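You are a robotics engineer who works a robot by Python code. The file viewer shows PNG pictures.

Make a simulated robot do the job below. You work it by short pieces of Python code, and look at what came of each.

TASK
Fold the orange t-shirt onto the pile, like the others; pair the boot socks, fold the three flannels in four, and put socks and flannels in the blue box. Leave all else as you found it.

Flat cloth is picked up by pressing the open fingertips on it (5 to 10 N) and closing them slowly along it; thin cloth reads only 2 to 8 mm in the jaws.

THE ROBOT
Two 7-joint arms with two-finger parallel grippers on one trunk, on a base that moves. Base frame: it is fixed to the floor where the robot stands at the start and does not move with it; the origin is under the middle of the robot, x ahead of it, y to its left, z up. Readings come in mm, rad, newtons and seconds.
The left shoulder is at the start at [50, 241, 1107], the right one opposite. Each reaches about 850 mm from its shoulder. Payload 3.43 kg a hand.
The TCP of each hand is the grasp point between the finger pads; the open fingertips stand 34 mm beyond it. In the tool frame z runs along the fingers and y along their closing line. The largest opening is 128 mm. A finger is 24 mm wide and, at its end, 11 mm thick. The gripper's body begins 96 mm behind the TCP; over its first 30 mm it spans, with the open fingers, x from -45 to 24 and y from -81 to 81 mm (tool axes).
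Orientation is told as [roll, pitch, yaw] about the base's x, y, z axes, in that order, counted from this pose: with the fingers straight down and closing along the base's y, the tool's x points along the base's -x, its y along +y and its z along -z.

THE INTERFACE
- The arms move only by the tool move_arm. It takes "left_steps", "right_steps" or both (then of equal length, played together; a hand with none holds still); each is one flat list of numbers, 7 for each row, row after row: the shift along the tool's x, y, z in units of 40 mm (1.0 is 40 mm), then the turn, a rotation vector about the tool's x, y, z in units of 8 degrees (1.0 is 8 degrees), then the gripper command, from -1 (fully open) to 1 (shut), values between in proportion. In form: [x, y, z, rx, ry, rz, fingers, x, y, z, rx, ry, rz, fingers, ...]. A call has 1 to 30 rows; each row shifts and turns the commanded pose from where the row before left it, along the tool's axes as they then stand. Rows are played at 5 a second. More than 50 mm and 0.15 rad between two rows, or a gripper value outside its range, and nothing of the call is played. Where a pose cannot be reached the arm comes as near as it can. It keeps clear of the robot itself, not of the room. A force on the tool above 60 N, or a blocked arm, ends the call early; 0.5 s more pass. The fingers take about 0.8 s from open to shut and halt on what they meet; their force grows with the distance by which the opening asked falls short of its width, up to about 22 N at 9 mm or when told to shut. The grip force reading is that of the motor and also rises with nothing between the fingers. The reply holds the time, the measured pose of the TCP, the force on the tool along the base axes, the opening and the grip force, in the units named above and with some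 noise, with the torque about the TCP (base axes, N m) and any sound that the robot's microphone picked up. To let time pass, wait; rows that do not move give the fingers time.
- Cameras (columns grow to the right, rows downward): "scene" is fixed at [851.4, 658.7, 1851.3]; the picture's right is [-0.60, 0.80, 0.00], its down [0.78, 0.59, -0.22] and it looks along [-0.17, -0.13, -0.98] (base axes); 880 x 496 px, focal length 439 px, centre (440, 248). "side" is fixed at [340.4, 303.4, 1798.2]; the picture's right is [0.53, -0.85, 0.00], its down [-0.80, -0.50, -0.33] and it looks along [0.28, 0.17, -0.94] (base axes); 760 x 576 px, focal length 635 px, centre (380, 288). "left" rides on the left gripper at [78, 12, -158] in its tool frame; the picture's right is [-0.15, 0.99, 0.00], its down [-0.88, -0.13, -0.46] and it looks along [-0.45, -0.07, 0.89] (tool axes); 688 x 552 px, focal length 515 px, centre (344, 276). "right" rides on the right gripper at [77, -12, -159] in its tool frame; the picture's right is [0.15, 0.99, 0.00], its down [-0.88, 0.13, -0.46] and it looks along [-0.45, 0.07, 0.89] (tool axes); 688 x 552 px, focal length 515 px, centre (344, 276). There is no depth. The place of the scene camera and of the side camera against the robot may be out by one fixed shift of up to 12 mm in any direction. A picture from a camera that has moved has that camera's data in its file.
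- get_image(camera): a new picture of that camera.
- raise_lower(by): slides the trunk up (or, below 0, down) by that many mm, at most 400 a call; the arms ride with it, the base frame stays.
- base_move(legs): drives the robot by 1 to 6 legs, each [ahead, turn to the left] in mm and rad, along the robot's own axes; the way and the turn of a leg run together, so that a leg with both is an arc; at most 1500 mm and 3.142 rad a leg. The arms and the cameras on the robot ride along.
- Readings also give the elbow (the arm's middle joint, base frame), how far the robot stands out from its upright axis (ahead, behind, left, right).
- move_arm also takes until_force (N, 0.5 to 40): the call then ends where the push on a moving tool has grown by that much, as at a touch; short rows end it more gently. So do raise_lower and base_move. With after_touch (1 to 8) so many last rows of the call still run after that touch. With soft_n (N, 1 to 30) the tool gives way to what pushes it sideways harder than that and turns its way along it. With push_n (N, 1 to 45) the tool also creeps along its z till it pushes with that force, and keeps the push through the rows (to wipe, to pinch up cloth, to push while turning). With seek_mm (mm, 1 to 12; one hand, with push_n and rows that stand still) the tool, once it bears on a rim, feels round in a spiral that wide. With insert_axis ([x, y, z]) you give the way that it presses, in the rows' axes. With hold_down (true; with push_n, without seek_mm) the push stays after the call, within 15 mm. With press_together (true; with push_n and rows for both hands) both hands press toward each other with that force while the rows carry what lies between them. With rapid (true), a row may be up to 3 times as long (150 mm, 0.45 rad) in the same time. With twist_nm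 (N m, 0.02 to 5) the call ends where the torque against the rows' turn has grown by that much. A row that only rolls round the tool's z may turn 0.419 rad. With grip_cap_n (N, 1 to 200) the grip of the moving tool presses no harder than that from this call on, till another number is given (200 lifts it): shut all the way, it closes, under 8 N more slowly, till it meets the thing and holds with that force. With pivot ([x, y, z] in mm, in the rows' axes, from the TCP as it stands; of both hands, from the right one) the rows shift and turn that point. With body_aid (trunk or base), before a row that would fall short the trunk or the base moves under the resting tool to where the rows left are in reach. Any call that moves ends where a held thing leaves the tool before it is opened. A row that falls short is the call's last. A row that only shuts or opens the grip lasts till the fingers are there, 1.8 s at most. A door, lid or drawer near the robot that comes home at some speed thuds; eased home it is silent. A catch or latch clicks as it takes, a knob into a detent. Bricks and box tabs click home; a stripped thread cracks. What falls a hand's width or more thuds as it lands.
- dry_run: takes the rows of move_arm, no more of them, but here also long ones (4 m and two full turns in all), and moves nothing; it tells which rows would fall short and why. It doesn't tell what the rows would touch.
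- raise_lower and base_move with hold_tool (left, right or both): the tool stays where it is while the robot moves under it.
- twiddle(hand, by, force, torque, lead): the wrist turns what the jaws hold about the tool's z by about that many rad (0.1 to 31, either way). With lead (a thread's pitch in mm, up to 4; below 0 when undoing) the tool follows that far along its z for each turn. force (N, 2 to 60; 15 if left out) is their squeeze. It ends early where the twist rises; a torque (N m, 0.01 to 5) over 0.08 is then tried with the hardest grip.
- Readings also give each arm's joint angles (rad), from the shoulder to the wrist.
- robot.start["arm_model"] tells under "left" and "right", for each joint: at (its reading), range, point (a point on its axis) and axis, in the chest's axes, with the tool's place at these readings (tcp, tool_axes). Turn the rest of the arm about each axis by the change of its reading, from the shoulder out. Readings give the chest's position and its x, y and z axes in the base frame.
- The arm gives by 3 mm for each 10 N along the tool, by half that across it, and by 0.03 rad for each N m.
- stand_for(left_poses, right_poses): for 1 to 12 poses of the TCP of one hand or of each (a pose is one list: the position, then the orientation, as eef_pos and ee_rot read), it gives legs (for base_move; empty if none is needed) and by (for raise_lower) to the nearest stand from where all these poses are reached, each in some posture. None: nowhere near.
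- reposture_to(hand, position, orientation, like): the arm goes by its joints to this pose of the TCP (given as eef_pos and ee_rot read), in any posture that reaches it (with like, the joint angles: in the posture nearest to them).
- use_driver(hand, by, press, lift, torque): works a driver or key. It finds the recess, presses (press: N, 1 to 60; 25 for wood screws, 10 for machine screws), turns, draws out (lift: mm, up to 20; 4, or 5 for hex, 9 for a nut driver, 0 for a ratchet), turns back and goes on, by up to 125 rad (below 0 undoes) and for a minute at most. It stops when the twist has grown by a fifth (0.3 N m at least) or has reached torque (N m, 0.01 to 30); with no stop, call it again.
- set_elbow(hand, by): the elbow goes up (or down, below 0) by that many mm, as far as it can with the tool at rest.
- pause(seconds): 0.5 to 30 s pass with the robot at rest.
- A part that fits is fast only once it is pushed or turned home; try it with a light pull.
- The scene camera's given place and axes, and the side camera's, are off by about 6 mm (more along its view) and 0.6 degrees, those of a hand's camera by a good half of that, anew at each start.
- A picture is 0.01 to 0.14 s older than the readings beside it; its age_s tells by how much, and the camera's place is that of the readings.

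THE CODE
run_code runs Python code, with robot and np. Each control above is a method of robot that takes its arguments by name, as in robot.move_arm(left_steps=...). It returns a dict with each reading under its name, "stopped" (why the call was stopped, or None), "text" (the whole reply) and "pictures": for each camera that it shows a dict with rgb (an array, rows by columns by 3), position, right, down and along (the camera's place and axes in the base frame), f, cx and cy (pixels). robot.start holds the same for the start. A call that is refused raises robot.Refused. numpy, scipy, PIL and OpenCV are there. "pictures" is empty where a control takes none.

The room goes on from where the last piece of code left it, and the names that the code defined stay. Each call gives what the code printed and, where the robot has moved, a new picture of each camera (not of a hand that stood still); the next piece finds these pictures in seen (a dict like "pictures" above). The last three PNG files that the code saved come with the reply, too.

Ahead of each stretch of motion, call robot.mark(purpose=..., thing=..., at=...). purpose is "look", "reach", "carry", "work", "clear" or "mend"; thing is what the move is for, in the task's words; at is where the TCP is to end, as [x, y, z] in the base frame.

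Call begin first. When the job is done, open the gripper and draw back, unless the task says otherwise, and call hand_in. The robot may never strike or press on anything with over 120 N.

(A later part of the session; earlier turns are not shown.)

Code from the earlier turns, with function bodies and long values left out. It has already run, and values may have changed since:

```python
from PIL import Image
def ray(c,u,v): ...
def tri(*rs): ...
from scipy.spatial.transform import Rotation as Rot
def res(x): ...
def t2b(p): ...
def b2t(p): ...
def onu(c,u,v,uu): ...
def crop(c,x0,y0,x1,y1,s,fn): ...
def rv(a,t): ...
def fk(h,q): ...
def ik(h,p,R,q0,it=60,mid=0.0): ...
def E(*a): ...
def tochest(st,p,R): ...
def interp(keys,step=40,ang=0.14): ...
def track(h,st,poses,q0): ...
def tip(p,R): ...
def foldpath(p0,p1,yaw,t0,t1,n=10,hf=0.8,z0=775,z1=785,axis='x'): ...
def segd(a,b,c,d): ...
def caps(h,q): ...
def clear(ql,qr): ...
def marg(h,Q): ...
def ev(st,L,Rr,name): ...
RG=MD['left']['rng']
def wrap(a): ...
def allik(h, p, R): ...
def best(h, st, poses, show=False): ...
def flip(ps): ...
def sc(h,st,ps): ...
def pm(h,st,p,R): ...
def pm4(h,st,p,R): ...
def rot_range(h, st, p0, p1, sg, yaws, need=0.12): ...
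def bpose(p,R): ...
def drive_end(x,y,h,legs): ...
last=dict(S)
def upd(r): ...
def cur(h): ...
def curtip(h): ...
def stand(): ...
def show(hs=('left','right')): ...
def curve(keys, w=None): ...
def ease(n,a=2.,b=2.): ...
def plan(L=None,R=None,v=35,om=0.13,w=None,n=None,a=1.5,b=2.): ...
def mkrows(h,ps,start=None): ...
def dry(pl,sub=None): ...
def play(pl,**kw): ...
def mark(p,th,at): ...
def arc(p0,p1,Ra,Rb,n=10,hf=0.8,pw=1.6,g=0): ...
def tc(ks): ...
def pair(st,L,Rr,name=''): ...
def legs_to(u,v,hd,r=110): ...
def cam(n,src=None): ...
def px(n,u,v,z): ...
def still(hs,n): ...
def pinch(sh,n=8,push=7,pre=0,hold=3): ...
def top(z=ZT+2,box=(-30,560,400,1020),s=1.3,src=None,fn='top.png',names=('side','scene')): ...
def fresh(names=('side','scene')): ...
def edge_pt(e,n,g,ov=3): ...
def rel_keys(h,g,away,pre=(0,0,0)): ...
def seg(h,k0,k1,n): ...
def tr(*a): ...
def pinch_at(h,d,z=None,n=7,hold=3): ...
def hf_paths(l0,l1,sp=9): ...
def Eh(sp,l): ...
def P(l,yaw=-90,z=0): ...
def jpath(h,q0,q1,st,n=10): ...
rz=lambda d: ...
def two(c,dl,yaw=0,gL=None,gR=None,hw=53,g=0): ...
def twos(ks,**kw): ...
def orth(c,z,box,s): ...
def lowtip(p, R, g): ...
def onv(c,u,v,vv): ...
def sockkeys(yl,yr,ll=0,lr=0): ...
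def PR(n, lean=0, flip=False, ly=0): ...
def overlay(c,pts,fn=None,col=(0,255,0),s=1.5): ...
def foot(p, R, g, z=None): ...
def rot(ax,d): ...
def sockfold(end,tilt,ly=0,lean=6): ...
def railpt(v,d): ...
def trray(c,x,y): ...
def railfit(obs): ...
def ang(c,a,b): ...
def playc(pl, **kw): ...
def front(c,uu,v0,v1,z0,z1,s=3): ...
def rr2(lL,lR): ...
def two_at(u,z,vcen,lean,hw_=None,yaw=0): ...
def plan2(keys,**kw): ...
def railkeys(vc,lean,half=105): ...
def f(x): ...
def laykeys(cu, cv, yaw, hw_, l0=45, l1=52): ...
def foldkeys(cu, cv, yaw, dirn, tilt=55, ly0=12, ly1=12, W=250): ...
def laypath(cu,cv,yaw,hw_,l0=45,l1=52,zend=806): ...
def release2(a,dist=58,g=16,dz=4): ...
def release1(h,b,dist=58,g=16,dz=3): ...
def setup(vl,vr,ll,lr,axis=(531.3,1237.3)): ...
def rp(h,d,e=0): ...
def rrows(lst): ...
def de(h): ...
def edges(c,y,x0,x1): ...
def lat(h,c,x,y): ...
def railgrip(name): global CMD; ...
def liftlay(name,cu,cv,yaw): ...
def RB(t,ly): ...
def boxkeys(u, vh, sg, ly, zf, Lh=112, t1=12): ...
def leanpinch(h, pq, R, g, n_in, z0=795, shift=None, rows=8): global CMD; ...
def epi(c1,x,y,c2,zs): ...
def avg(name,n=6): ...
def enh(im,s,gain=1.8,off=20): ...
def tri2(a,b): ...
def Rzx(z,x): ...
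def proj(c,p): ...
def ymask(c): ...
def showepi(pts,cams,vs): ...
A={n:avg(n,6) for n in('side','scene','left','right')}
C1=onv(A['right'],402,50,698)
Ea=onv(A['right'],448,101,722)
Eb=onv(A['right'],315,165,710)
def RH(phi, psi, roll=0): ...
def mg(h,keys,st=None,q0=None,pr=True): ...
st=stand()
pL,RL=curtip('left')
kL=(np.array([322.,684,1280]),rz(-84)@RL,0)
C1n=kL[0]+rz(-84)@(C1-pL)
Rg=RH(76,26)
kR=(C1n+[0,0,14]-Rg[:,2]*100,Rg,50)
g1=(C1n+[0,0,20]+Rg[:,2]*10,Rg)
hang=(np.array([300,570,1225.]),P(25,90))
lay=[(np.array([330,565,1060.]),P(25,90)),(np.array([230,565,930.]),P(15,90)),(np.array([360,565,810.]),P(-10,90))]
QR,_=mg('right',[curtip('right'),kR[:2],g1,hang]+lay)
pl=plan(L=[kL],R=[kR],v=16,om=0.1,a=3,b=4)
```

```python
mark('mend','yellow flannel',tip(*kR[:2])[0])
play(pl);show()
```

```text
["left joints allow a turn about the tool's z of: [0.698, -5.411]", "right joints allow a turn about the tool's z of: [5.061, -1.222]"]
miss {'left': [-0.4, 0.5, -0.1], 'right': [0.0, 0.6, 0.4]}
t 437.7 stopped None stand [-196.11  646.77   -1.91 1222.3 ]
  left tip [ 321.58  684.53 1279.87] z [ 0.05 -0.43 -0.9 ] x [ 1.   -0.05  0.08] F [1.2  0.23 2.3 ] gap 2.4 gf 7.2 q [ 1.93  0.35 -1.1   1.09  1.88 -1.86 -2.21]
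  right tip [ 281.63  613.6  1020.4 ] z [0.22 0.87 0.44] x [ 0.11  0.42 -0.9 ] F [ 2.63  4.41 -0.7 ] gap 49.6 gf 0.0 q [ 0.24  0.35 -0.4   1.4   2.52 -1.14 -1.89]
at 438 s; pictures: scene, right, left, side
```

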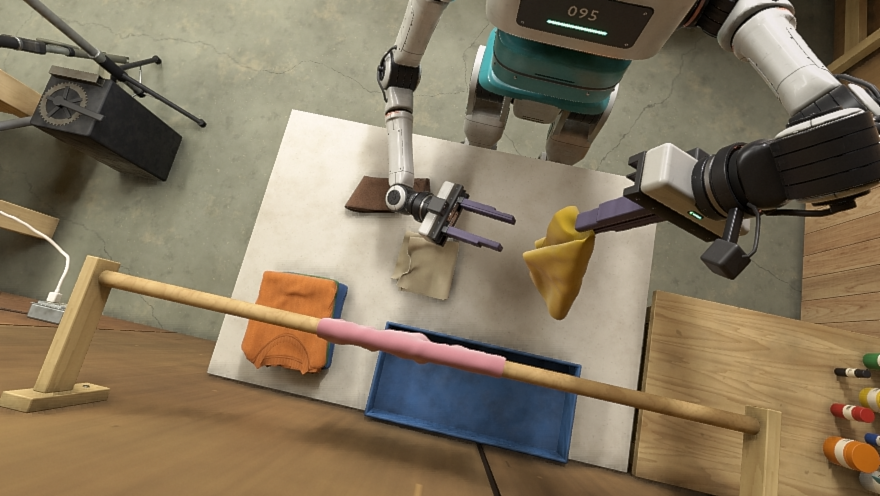

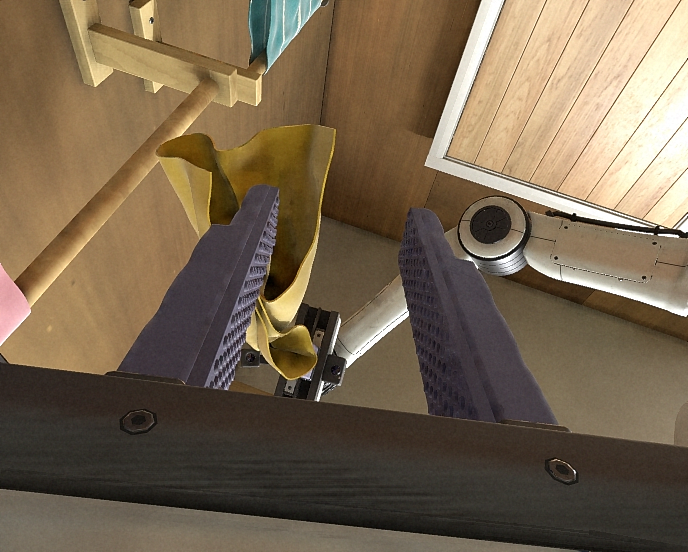

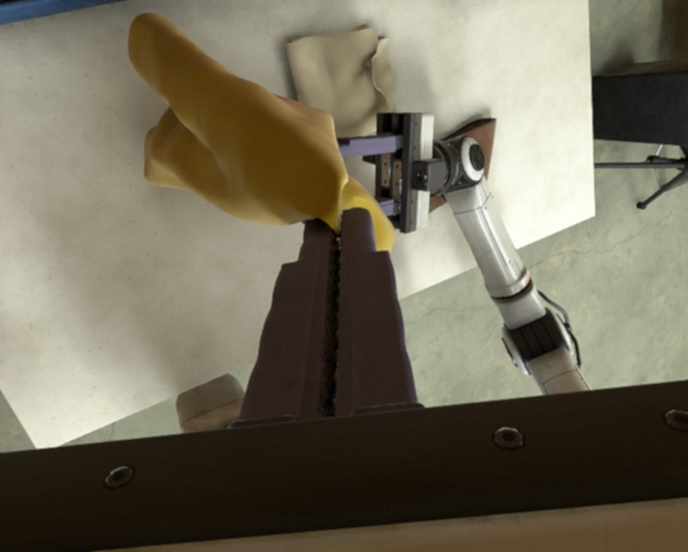

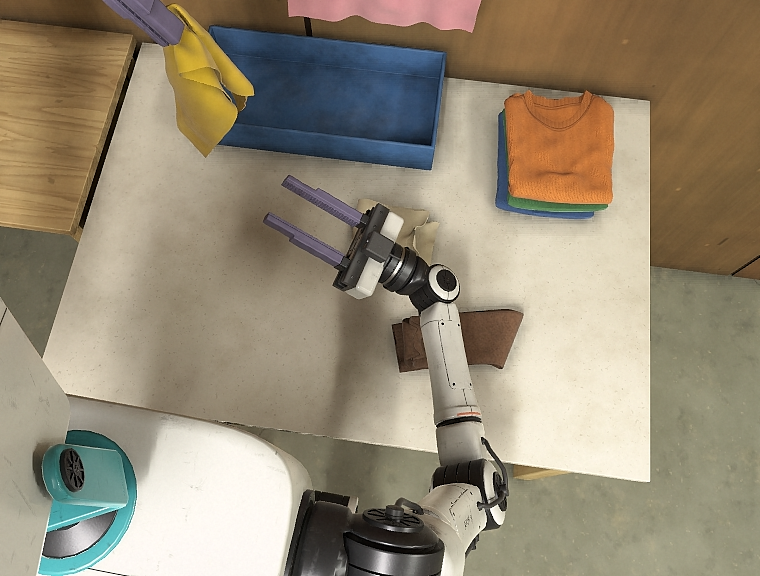

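```python
A={n:avg(n,5) for n in('side','scene','right')}
Image.fromarray(enh(A['right']['rgb'][100:400,140:440],3.5,1.6,10)).save('r.png')
Image.fromarray(enh(A['side']['rgb'][0:240,140:340],5,1.2,10)).save('s.png')
p,e=tri(ray(A['right'],335.5,128),ray(cam('side',A),207,156.5));print(b2t(p),e)
# check on the right fingertips in the side picture
pr,Rr=curtip('right')
for sg in(1,-1): print(proj(cam('side',A),pr+sg*Rr[:,1]*30),proj(A['right'],pr+sg*Rr[:,1]*30))
```

```text
[ 317.23  706.77 1047.6 ] [5.0, 5.0]
[261.03 218.76] [415.11 243.29]
[279.68 182.42] [267.24 223.07]
at 438 s; pictures: r.png, s.png
```

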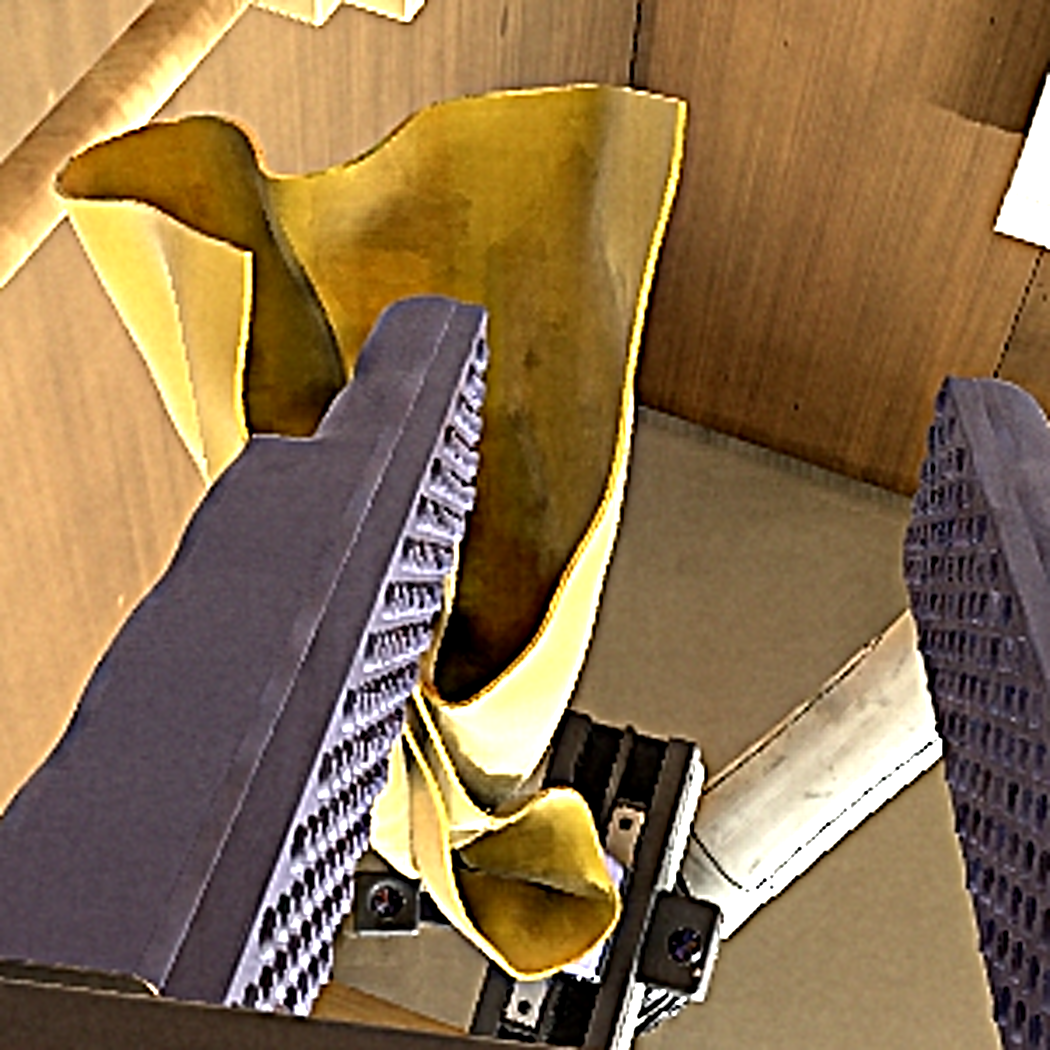

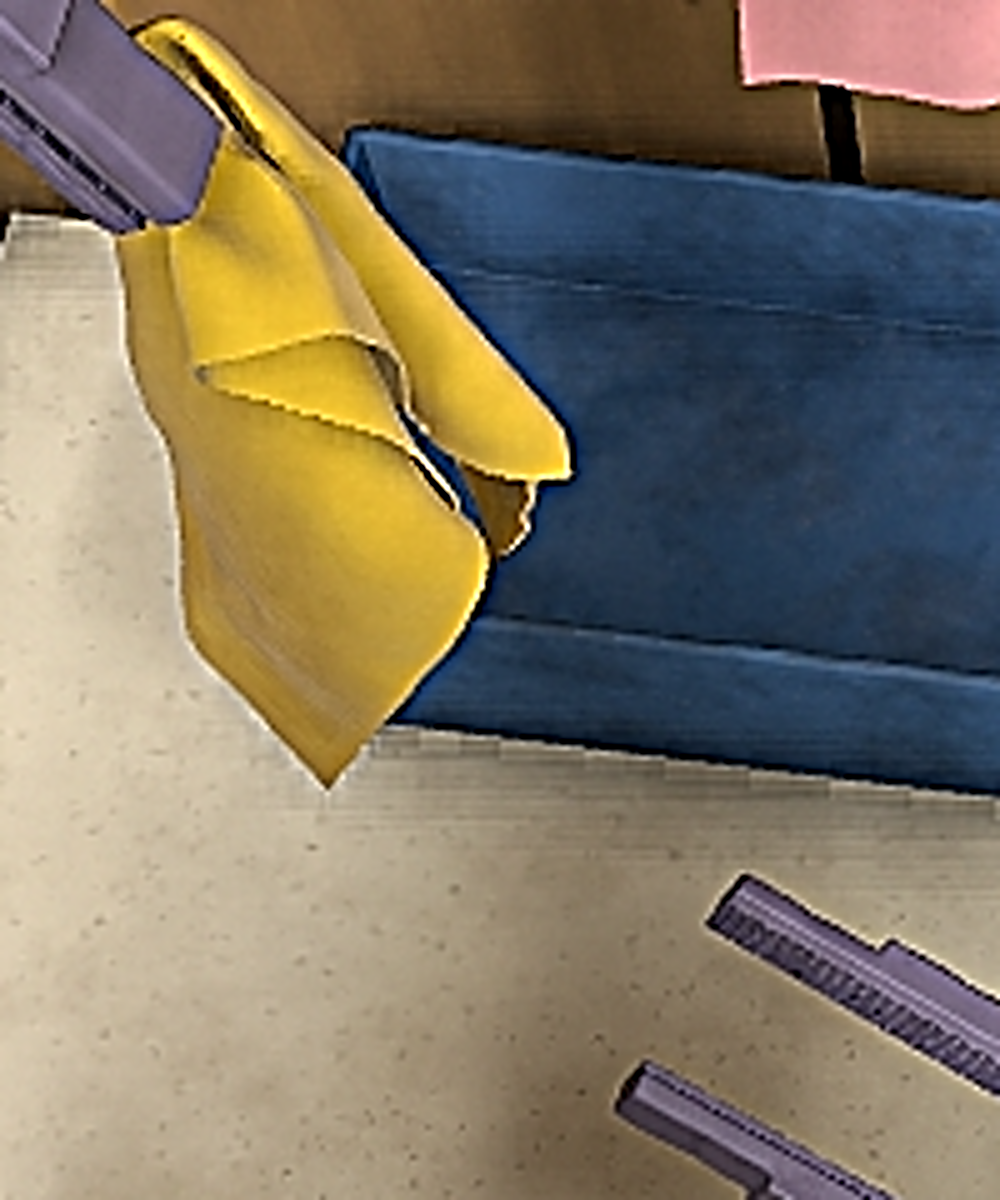

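```python
off=np.array([5.8,-1.6])
def T2(a,b):
    p,e=tri(ray(A['right'],*a),ray(cam('side',A),*(np.array(b)-off)));print(b2t(p).round(1),e);return b2t(p)
C1=T2((336,128.9),(205.6,158))
Ea=T2((140+600/3.5,100+86/3.5),(140+190/5,640/5))
Eb=T2((140+520/3.5,100+660/3.5),(140+488/5,555/5))
Em=T2((140+636/3.5,100+390/3.5),(140+420/5,690/5))
for q in(Ea,Eb,Em):
    d=q-C1;print(np.linalg.norm(d).round(1),(Rr.T@d).round(1))
print('C1 in tool axes from tip',Rr.T@(C1-pr))
```

```text
[ 314.2  713.  1050.2] [0.6, 0.6]
[ 338.5  747.8 1079.5] [0.0, 0.0]
[ 324.2  655.8 1145.2] [9.5, 9.5]
[ 315.7  682.3 1092.5] [8.6, 8.6]
51.5 [ -8.9 -15.   48.5]
111.4 [-108.6  -24.1   -6. ]
52.3 [-50.9  -9.1  -7.9]
C1 in tool axes from tip [ 19.01  -7.09 106.86]
at 438 s; pictures: none, as the robot has not moved
```

```python
pg=C1+Rr@np.array([-14,-5,24.])
mark('mend','yellow flannel',tip(pg,Rr)[0])
pl=plan(R=[(pr+Rr@np.array([5,-10,70.]),Rr,50),(pg,Rr,44)],v=22,a=1.5,b=2.5)
pl['right']+=[(pg,Rr,28),(pg,Rr,10),(pg,Rr,0)]
dry(pl);play(pl);show()
```

```text
dry 11 rows: every row is in reach
["right joints allow a turn about the tool's z of: [5.061, -1.396]"]
miss {'right': [-0.1, 0.1, -0.5]}
t 445.9 stopped None stand [-196.11  646.77   -1.91 1222.  ]
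  left tip [ 321.63  684.43 1279.77] z [ 0.04 -0.43 -0.9 ] x [ 1.   -0.06  0.08] F [1.94 0.66 2.1 ] gap 2.4 gf 7.1 q [ 1.93  0.34 -1.1   1.08  1.88 -1.86 -2.23]
  right tip [ 322.72  726.84 1072.8 ] z [0.22 0.87 0.44] x [ 0.11  0.43 -0.9 ] F [ 0.87  5.86 -1.4 ] gap 2.1 gf 8.5 q [ 0.4   0.11 -0.48  1.35  2.35 -0.94 -1.8 ]
at 446 s; pictures: scene, right, side
```

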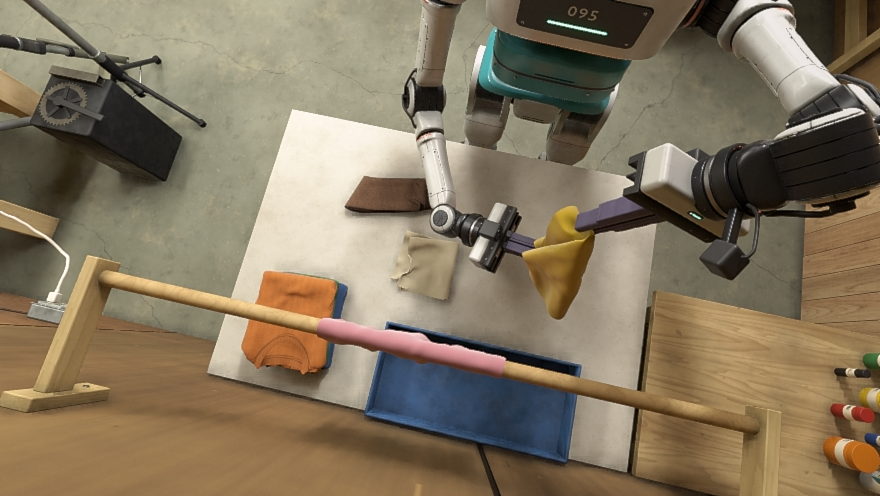

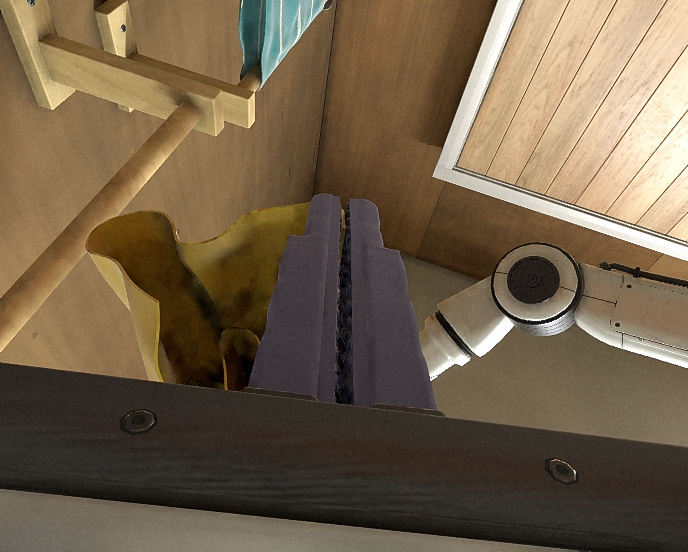

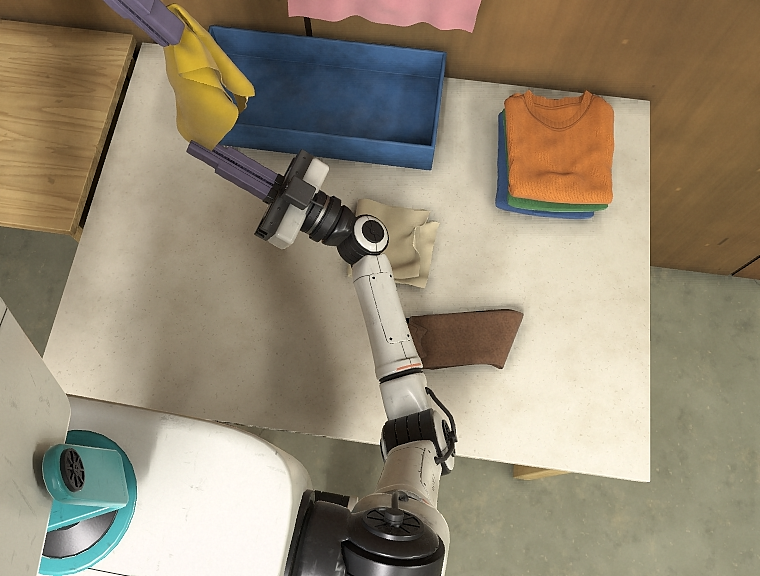

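```python
pL,RL=curtip('left');pr,Rr=curtip('right')
Rh=P(18,90)
kR=[(np.array([312,668,1112.]),RH(78,-18),0),(np.array([305,612,1195.]),Rzx([.26,.45,-.85],[0,-1,0]),0),(np.array([300,590,1235.]),Rh,0)]
RLh=RH(-76,0)
kL=[(np.array([322,740,1270.]),rz(15)@RL,0),(np.array([322,770,1235.]),Rzx([.2,-.6,-.75],[.6,.8,0]),0),(np.array([320,770,1190.]),Rzx([.25,-.68,-.68],[.3,.8,-.4]),0)]
pre=(np.array([285,810,990.]),RLh)
QL,_=mg('left',[(pL,RL)]+[k[:2] for k in kL]+[(np.array([305,830,1100.]),RH(-74,-22)),pre,(np.array([305,660,990.]),RLh),(np.array([330,800,1060.]),P(25,-90))]);print(QL[::3].round(2))
QR,_=mg('right',[(pr,Rr)]+[k[:2] for k in kR])
pl=plan(L=kL,R=kR,v=20,om=0.11,w=[1,1,.8],a=2,b=3)
print([round(np.linalg.norm(a[0]-b[0])) for a,b in zip(pl['left'],pl['right'])])
Ql,_=track('left',st,tc(pl['left']),last['left_joint angles']);Qr,_=track('right',st,tc(pl['right']),last['right_joint angles'])
print('clear',[round(clear(a,b)) for a,b in zip(Ql,Qr)])
dry(pl)
```

```text
left margin 0.28 joint (np.int64(0), np.int64(5)) of 38 err [0.06 0.  ] qend [ 1.75  0.76 -1.51  1.96  1.35 -1.54 -0.34]
[[ 2.09  0.38 -1.42  1.06  2.12 -1.72 -2.31]
 [ 2.11  0.64 -1.5   1.34  2.12 -1.59 -1.96]
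 [ 1.94  0.82 -1.34  1.5   2.09 -1.48 -1.6 ]
 [ 1.75  0.94 -1.21  1.65  2.04 -1.37 -1.26]
 [ 1.5   1.06 -1.08  1.76  2.04 -1.23 -1.03]
 [ 1.03  1.18 -0.77  1.78  2.17 -1.12 -1.02]
 [ 0.37  1.01 -0.19  1.76  2.17 -1.14 -1.09]
 [ 0.13  0.55  0.08  1.54  2.07 -1.38 -1.42]
 [ 0.19  0.35 -0.07  1.64  1.85 -1.21 -1.32]
 [ 0.3   0.47 -0.21  1.81  1.6  -1.12 -1.06]
 [ 0.56  0.68 -0.39  1.96  1.37 -1.24 -0.72]
 [ 0.98  0.8  -0.74  2.01  1.27 -1.42 -0.5 ]
 [ 1.56  0.8  -1.31  1.98  1.31 -1.53 -0.37]]
right margin 0.4 joint (np.int64(16), np.int64(5)) of 17 err [0.02 0.  ] qend [ 2.31  0.26 -1.71  1.39  1.98 -1.61 -0.5 ]
[210, 206, 200, 194, 189, 184, 180, 176, 173, 169, 165, 162, 160, 160, 162, 163, 165, 167, 171, 175, 179, 183, 186, 187]
clear [170, 166, 160, 155, 149, 144, 140, 136, 133, 129, 125, 122, 120, 120, 121, 123, 124, 126, 129, 132, 136, 140, 142, 143]
dry 24 rows: every row is in reach
at 446 s; pictures: scene, side
```

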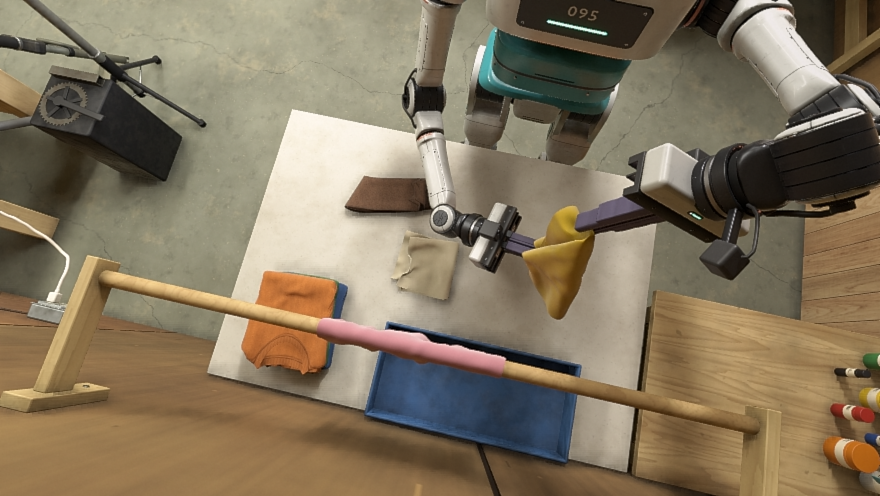

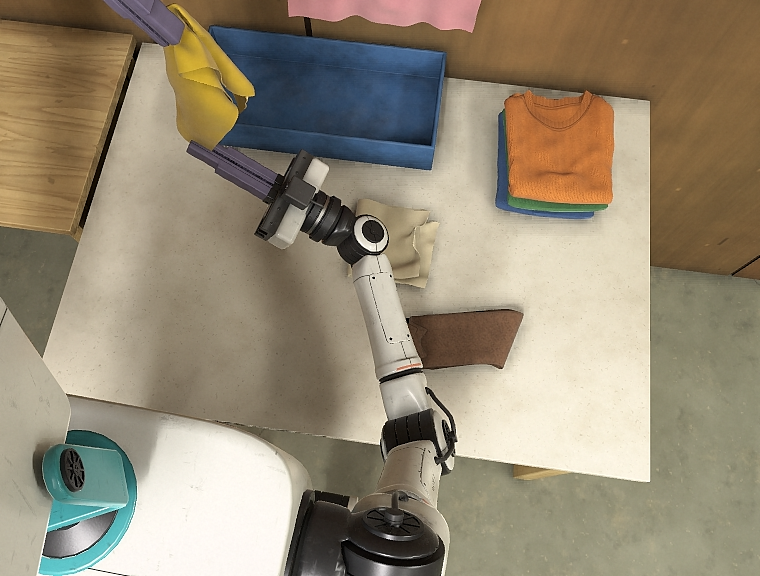

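```python
mark('mend','yellow flannel',tip(*kR[-1][:2])[0])
play(pl);show()
```

```text
["left joints allow a turn about the tool's z of: [1.92, -4.189]", "right joints allow a turn about the tool's z of: [3.491, -2.443]"]
miss {'left': [0.0, -0.3, 0.7], 'right': [0.5, 0.2, 0.3]}
t 451.2 stopped None stand [-196.11  646.77   -1.91 1222.  ]
  left tip [ 320.    769.72 1190.75] z [ 0.25 -0.68 -0.69] x [ 0.37  0.72 -0.58] F [ 5.01 -2.03  1.6 ] gap 2.4 gf 7.2 q [ 1.57  1.   -1.06  1.76  1.97 -1.31 -1.  ]
  right tip [ 300.5   590.23 1235.34] z [ 0.31  0.   -0.95] x [ 0. -1. -0.] F [-0.08  3.   -1.2 ] gap 2.1 gf 8.0 q [ 2.11  0.27 -1.42  1.4   1.76 -1.8  -0.43]
at 451 s; pictures: scene, right, left, side
```

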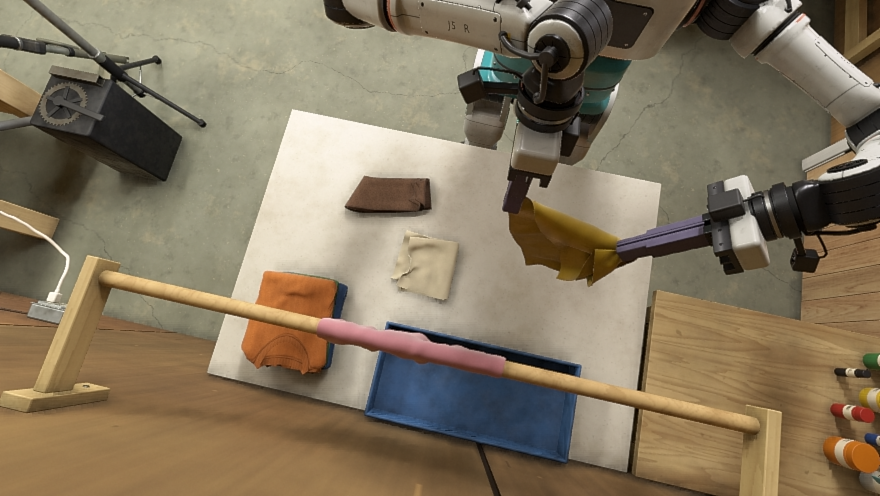

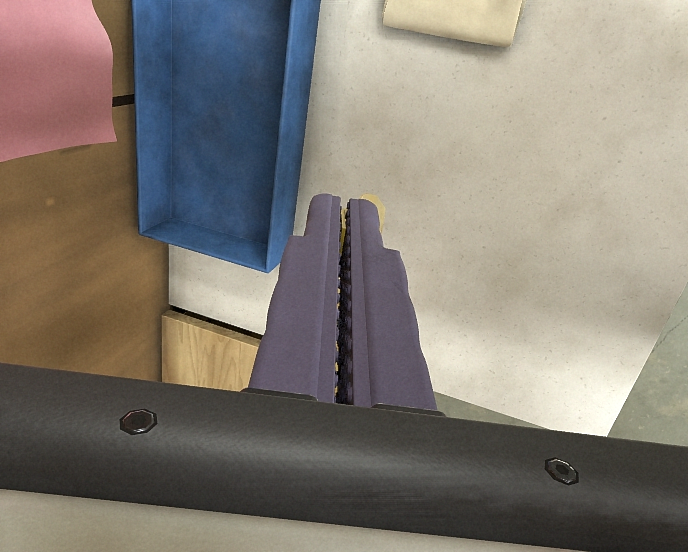

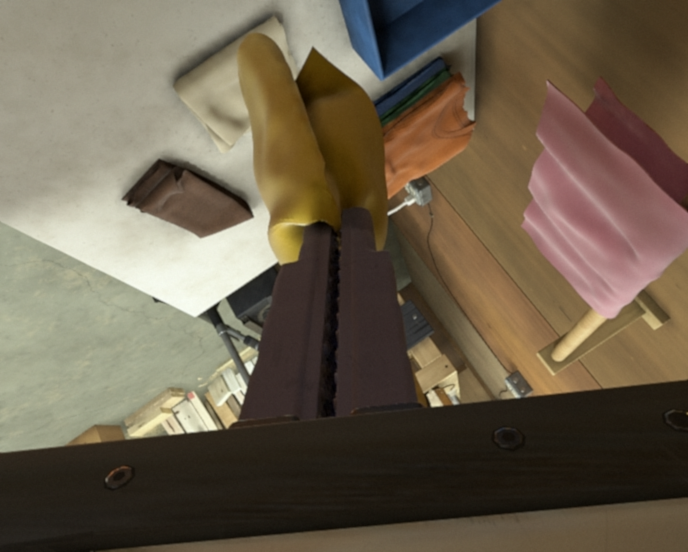

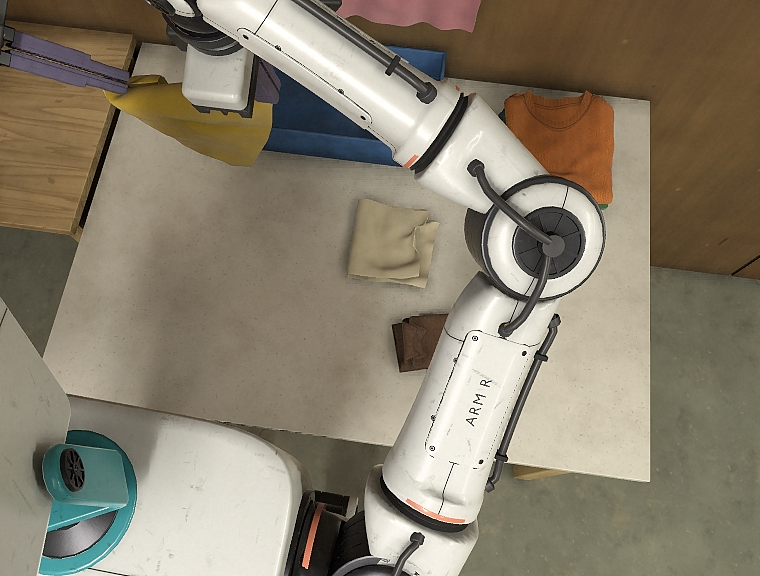

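```python
R1=RH(-74,-34)
pl=plan(L=[(np.array([318,752,1138.]),Rzx([.25,-.72,-.64],[.15,.66,-.7]),0),(np.array([314,716,1096.]),R1,0)],v=22,om=0.11,a=2,b=2)
p1=pl['left'][-1][0]
pl['left']+=[(p1,R1,25),(p1,R1,50)]
f=curve([(p1,R1,50),(np.array([300,790,1075.]),RH(-76,-22),50),(np.array([280,822,975.]),RH(-77,-2),50)])
pl['left']+=[f(s) for s in ease(10,2,2)]
dry(pl)
mark('mend','yellow flannel',tip(*pl['left'][-1][:2])[0])
play(pl);show()
```

```text
dry 20 rows: every row is in reach
["left joints allow a turn about the tool's z of: [1.571, -4.887]"]
miss {'left': [0.8, 1.0, -0.7]}
t 457.0 stopped None stand [-196.2   646.81   -1.91 1222.1 ]
  left tip [280.84 822.95 974.3 ] z [ 0.22 -0.97 -0.03] x [-0.    0.03 -1.  ] F [ 6.91 -0.47  4.2 ] gap 50.4 gf 0.1 q [ 0.3   1.04 -0.6   1.51  2.74 -1.08 -1.85]
  right tip [ 300.57  590.26 1235.26] z [ 0.31  0.   -0.95] x [ 0. -1.  0.] F [ 0.31  3.15 -1.2 ] gap 2.1 gf 7.9 q [ 2.11  0.27 -1.42  1.4   1.76 -1.8  -0.43]
at 457 s; pictures: scene, left, side
```

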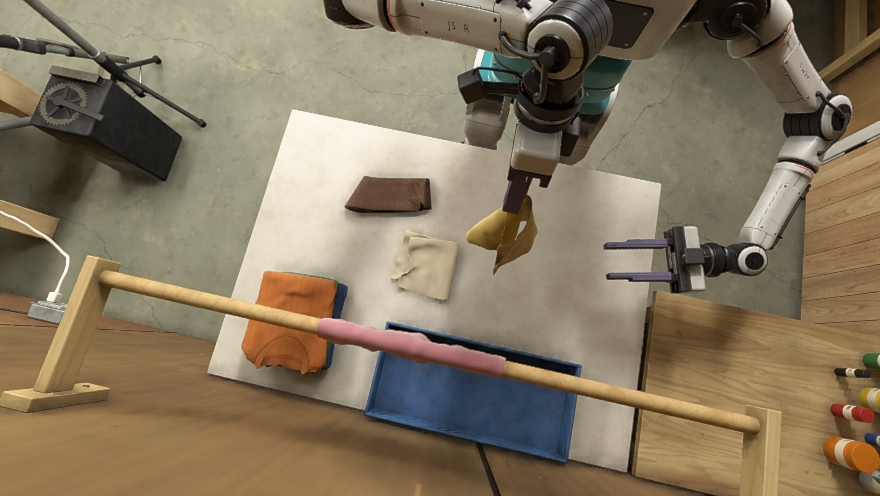

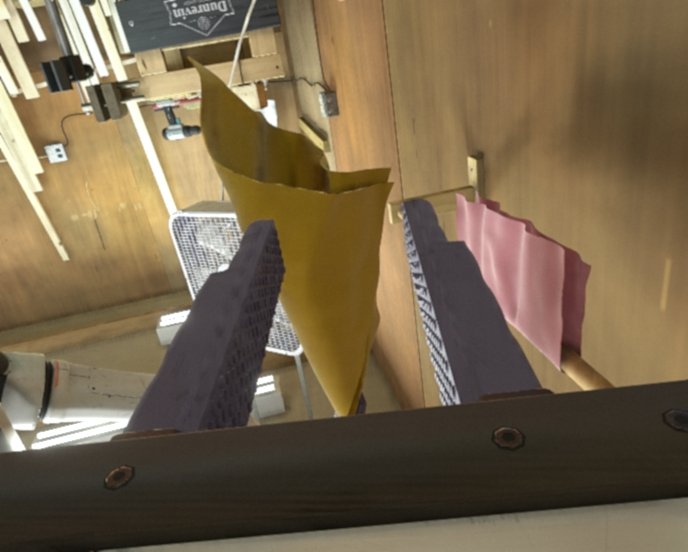

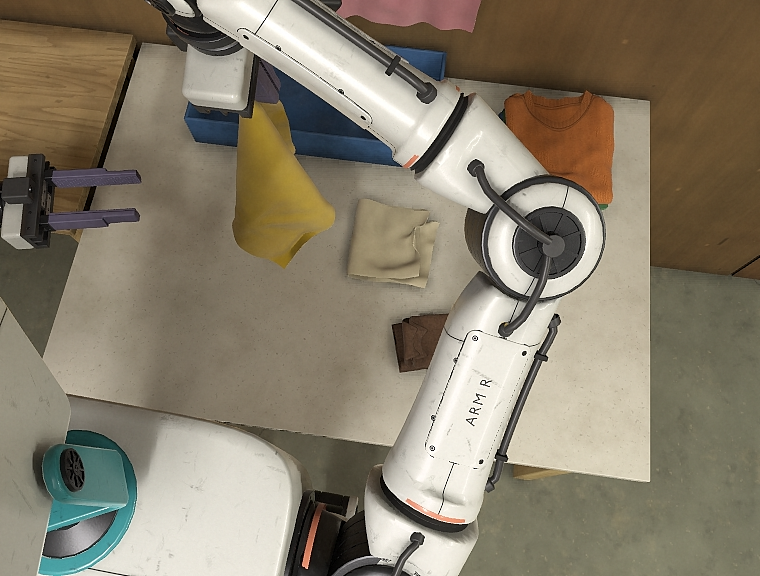

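```python
A={n:avg(n,5) for n in('side','scene','left','right')}
Image.fromarray(enh(A['left']['rgb'][40:440,170:430],2.8,1.6,10)).save('l.png')
a=enh(A['side']['rgb'][80:280,200:360],4.5,1.3,10);b=enh(A['scene']['rgb'][185:285,455:555],9,1.3,10)
Image.fromarray(np.hstack([a,b])).save('s.png')
Image.fromarray(enh(A['right']['rgb'][0:330,200:540],3,1.2,10)).save('r.png')
```

```text
at 462 s; pictures: l.png, s.png, r.png
```

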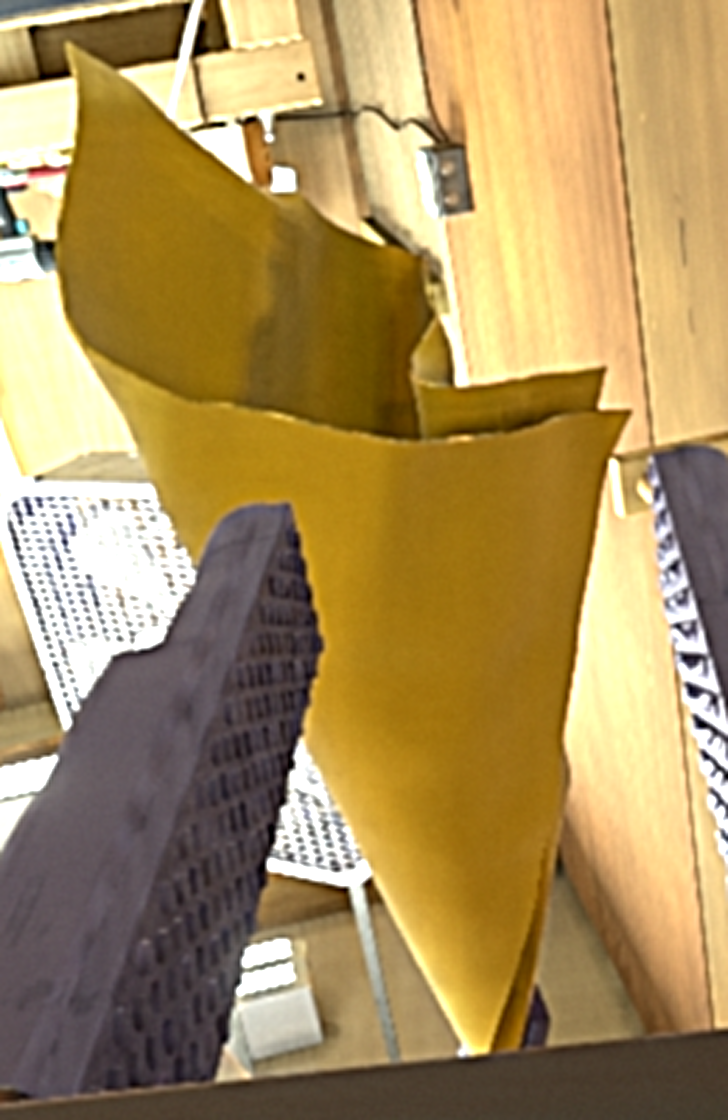

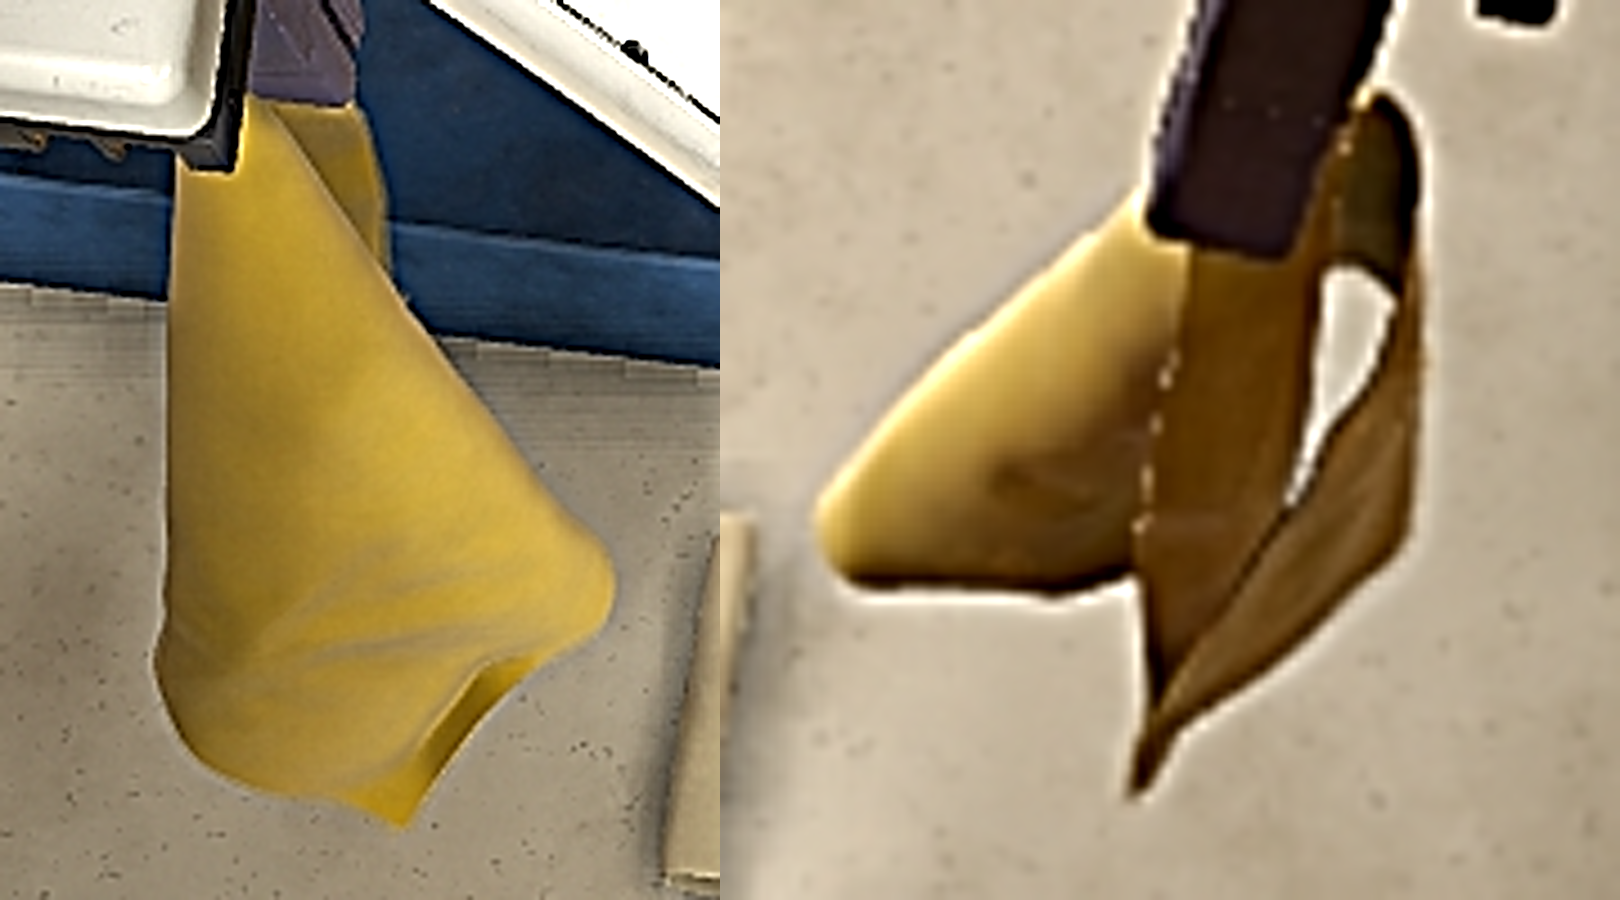

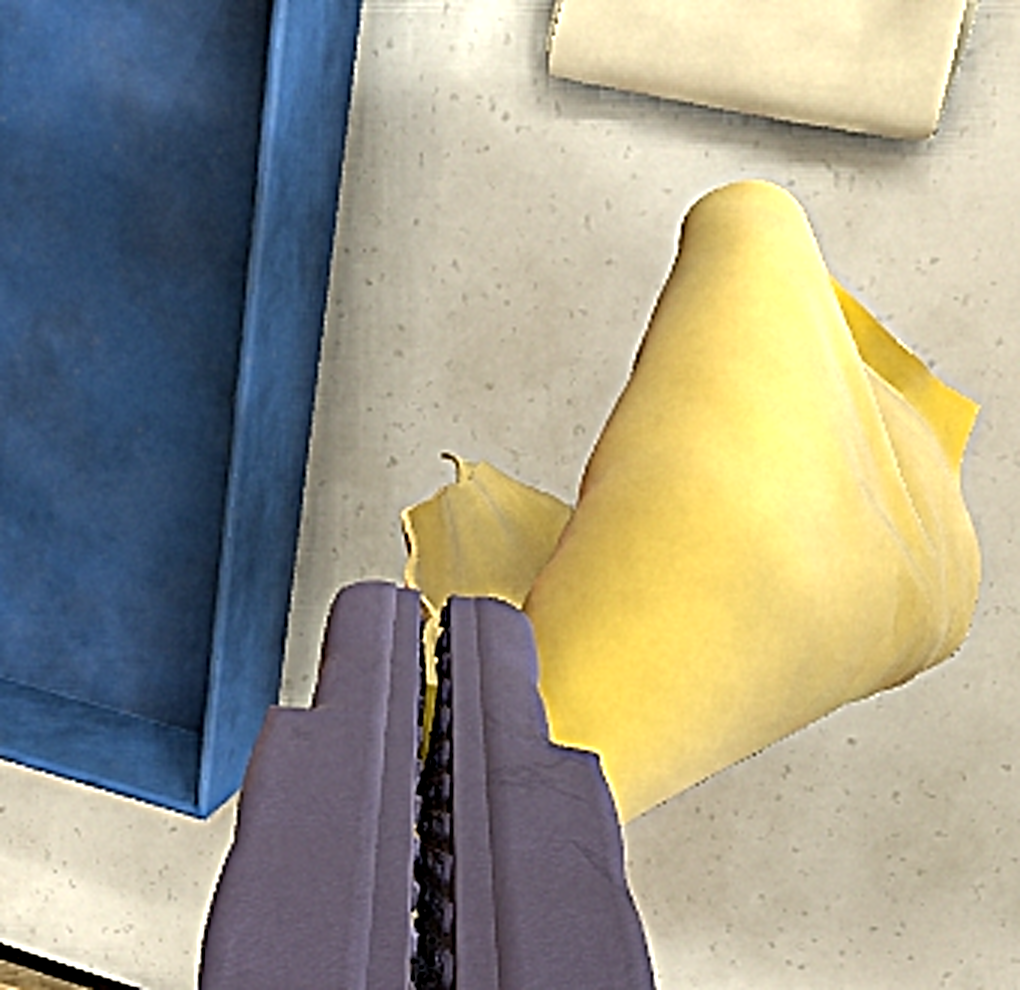

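```python
def T3(**k):
    p,e=tri(*[ray(cam(n,A),*q) for n,q in k.items()]);print(b2t(p).round(1),e);return b2t(p)
C3=T3(left=(395.4,186.4),right=(347.7,151.7));T3(left=(395.4,186.4),scene=(501,273.6))
C2=T3(left=(386.4,171),right=(334.3,171));T3(left=(386.4,171),right=(347.7,151.7));T3(left=(395.4,186.4),right=(334.3,171))
C4=T3(left=(170+67/2.8,40+42/2.8),right=(200+980/3,405/3))
pr,Rr=curtip('right');print(pr,[np.linalg.norm(c-pr) for c in(C2,C3,C4)])
Image.fromarray(enh(A['right']['rgb'][130:230,310:420],9,1.2,10)).save('r.png')
Image.fromarray(enh(A['left']['rgb'][130:260,290:420],7,1.8,10)).save('l.png')
Image.fromarray(enh(A['scene']['rgb'][185:285,455:555],9,2.2,10)).save('s.png')
```

```text
[ 363.8  612.2 1021.7] [0.8, 0.8]
[ 365.7  609.3 1022.9] [0.2, 0.2]
[ 364.8  628.9 1008.4] [11.3, 11.3]
[ 362.4  613.3 1009.3] [4.3, 4.3]
[ 366.2  627.5 1020.4] [6.2, 6.2]
[228.9 589.  899.6] [1.2, 1.2]
[ 300.57  590.26 1235.26] [np.float64(238.91377517146307), np.float64(223.80201855363123), np.float64(343.21317475631554)]
at 462 s; pictures: r.png, l.png, s.png
```

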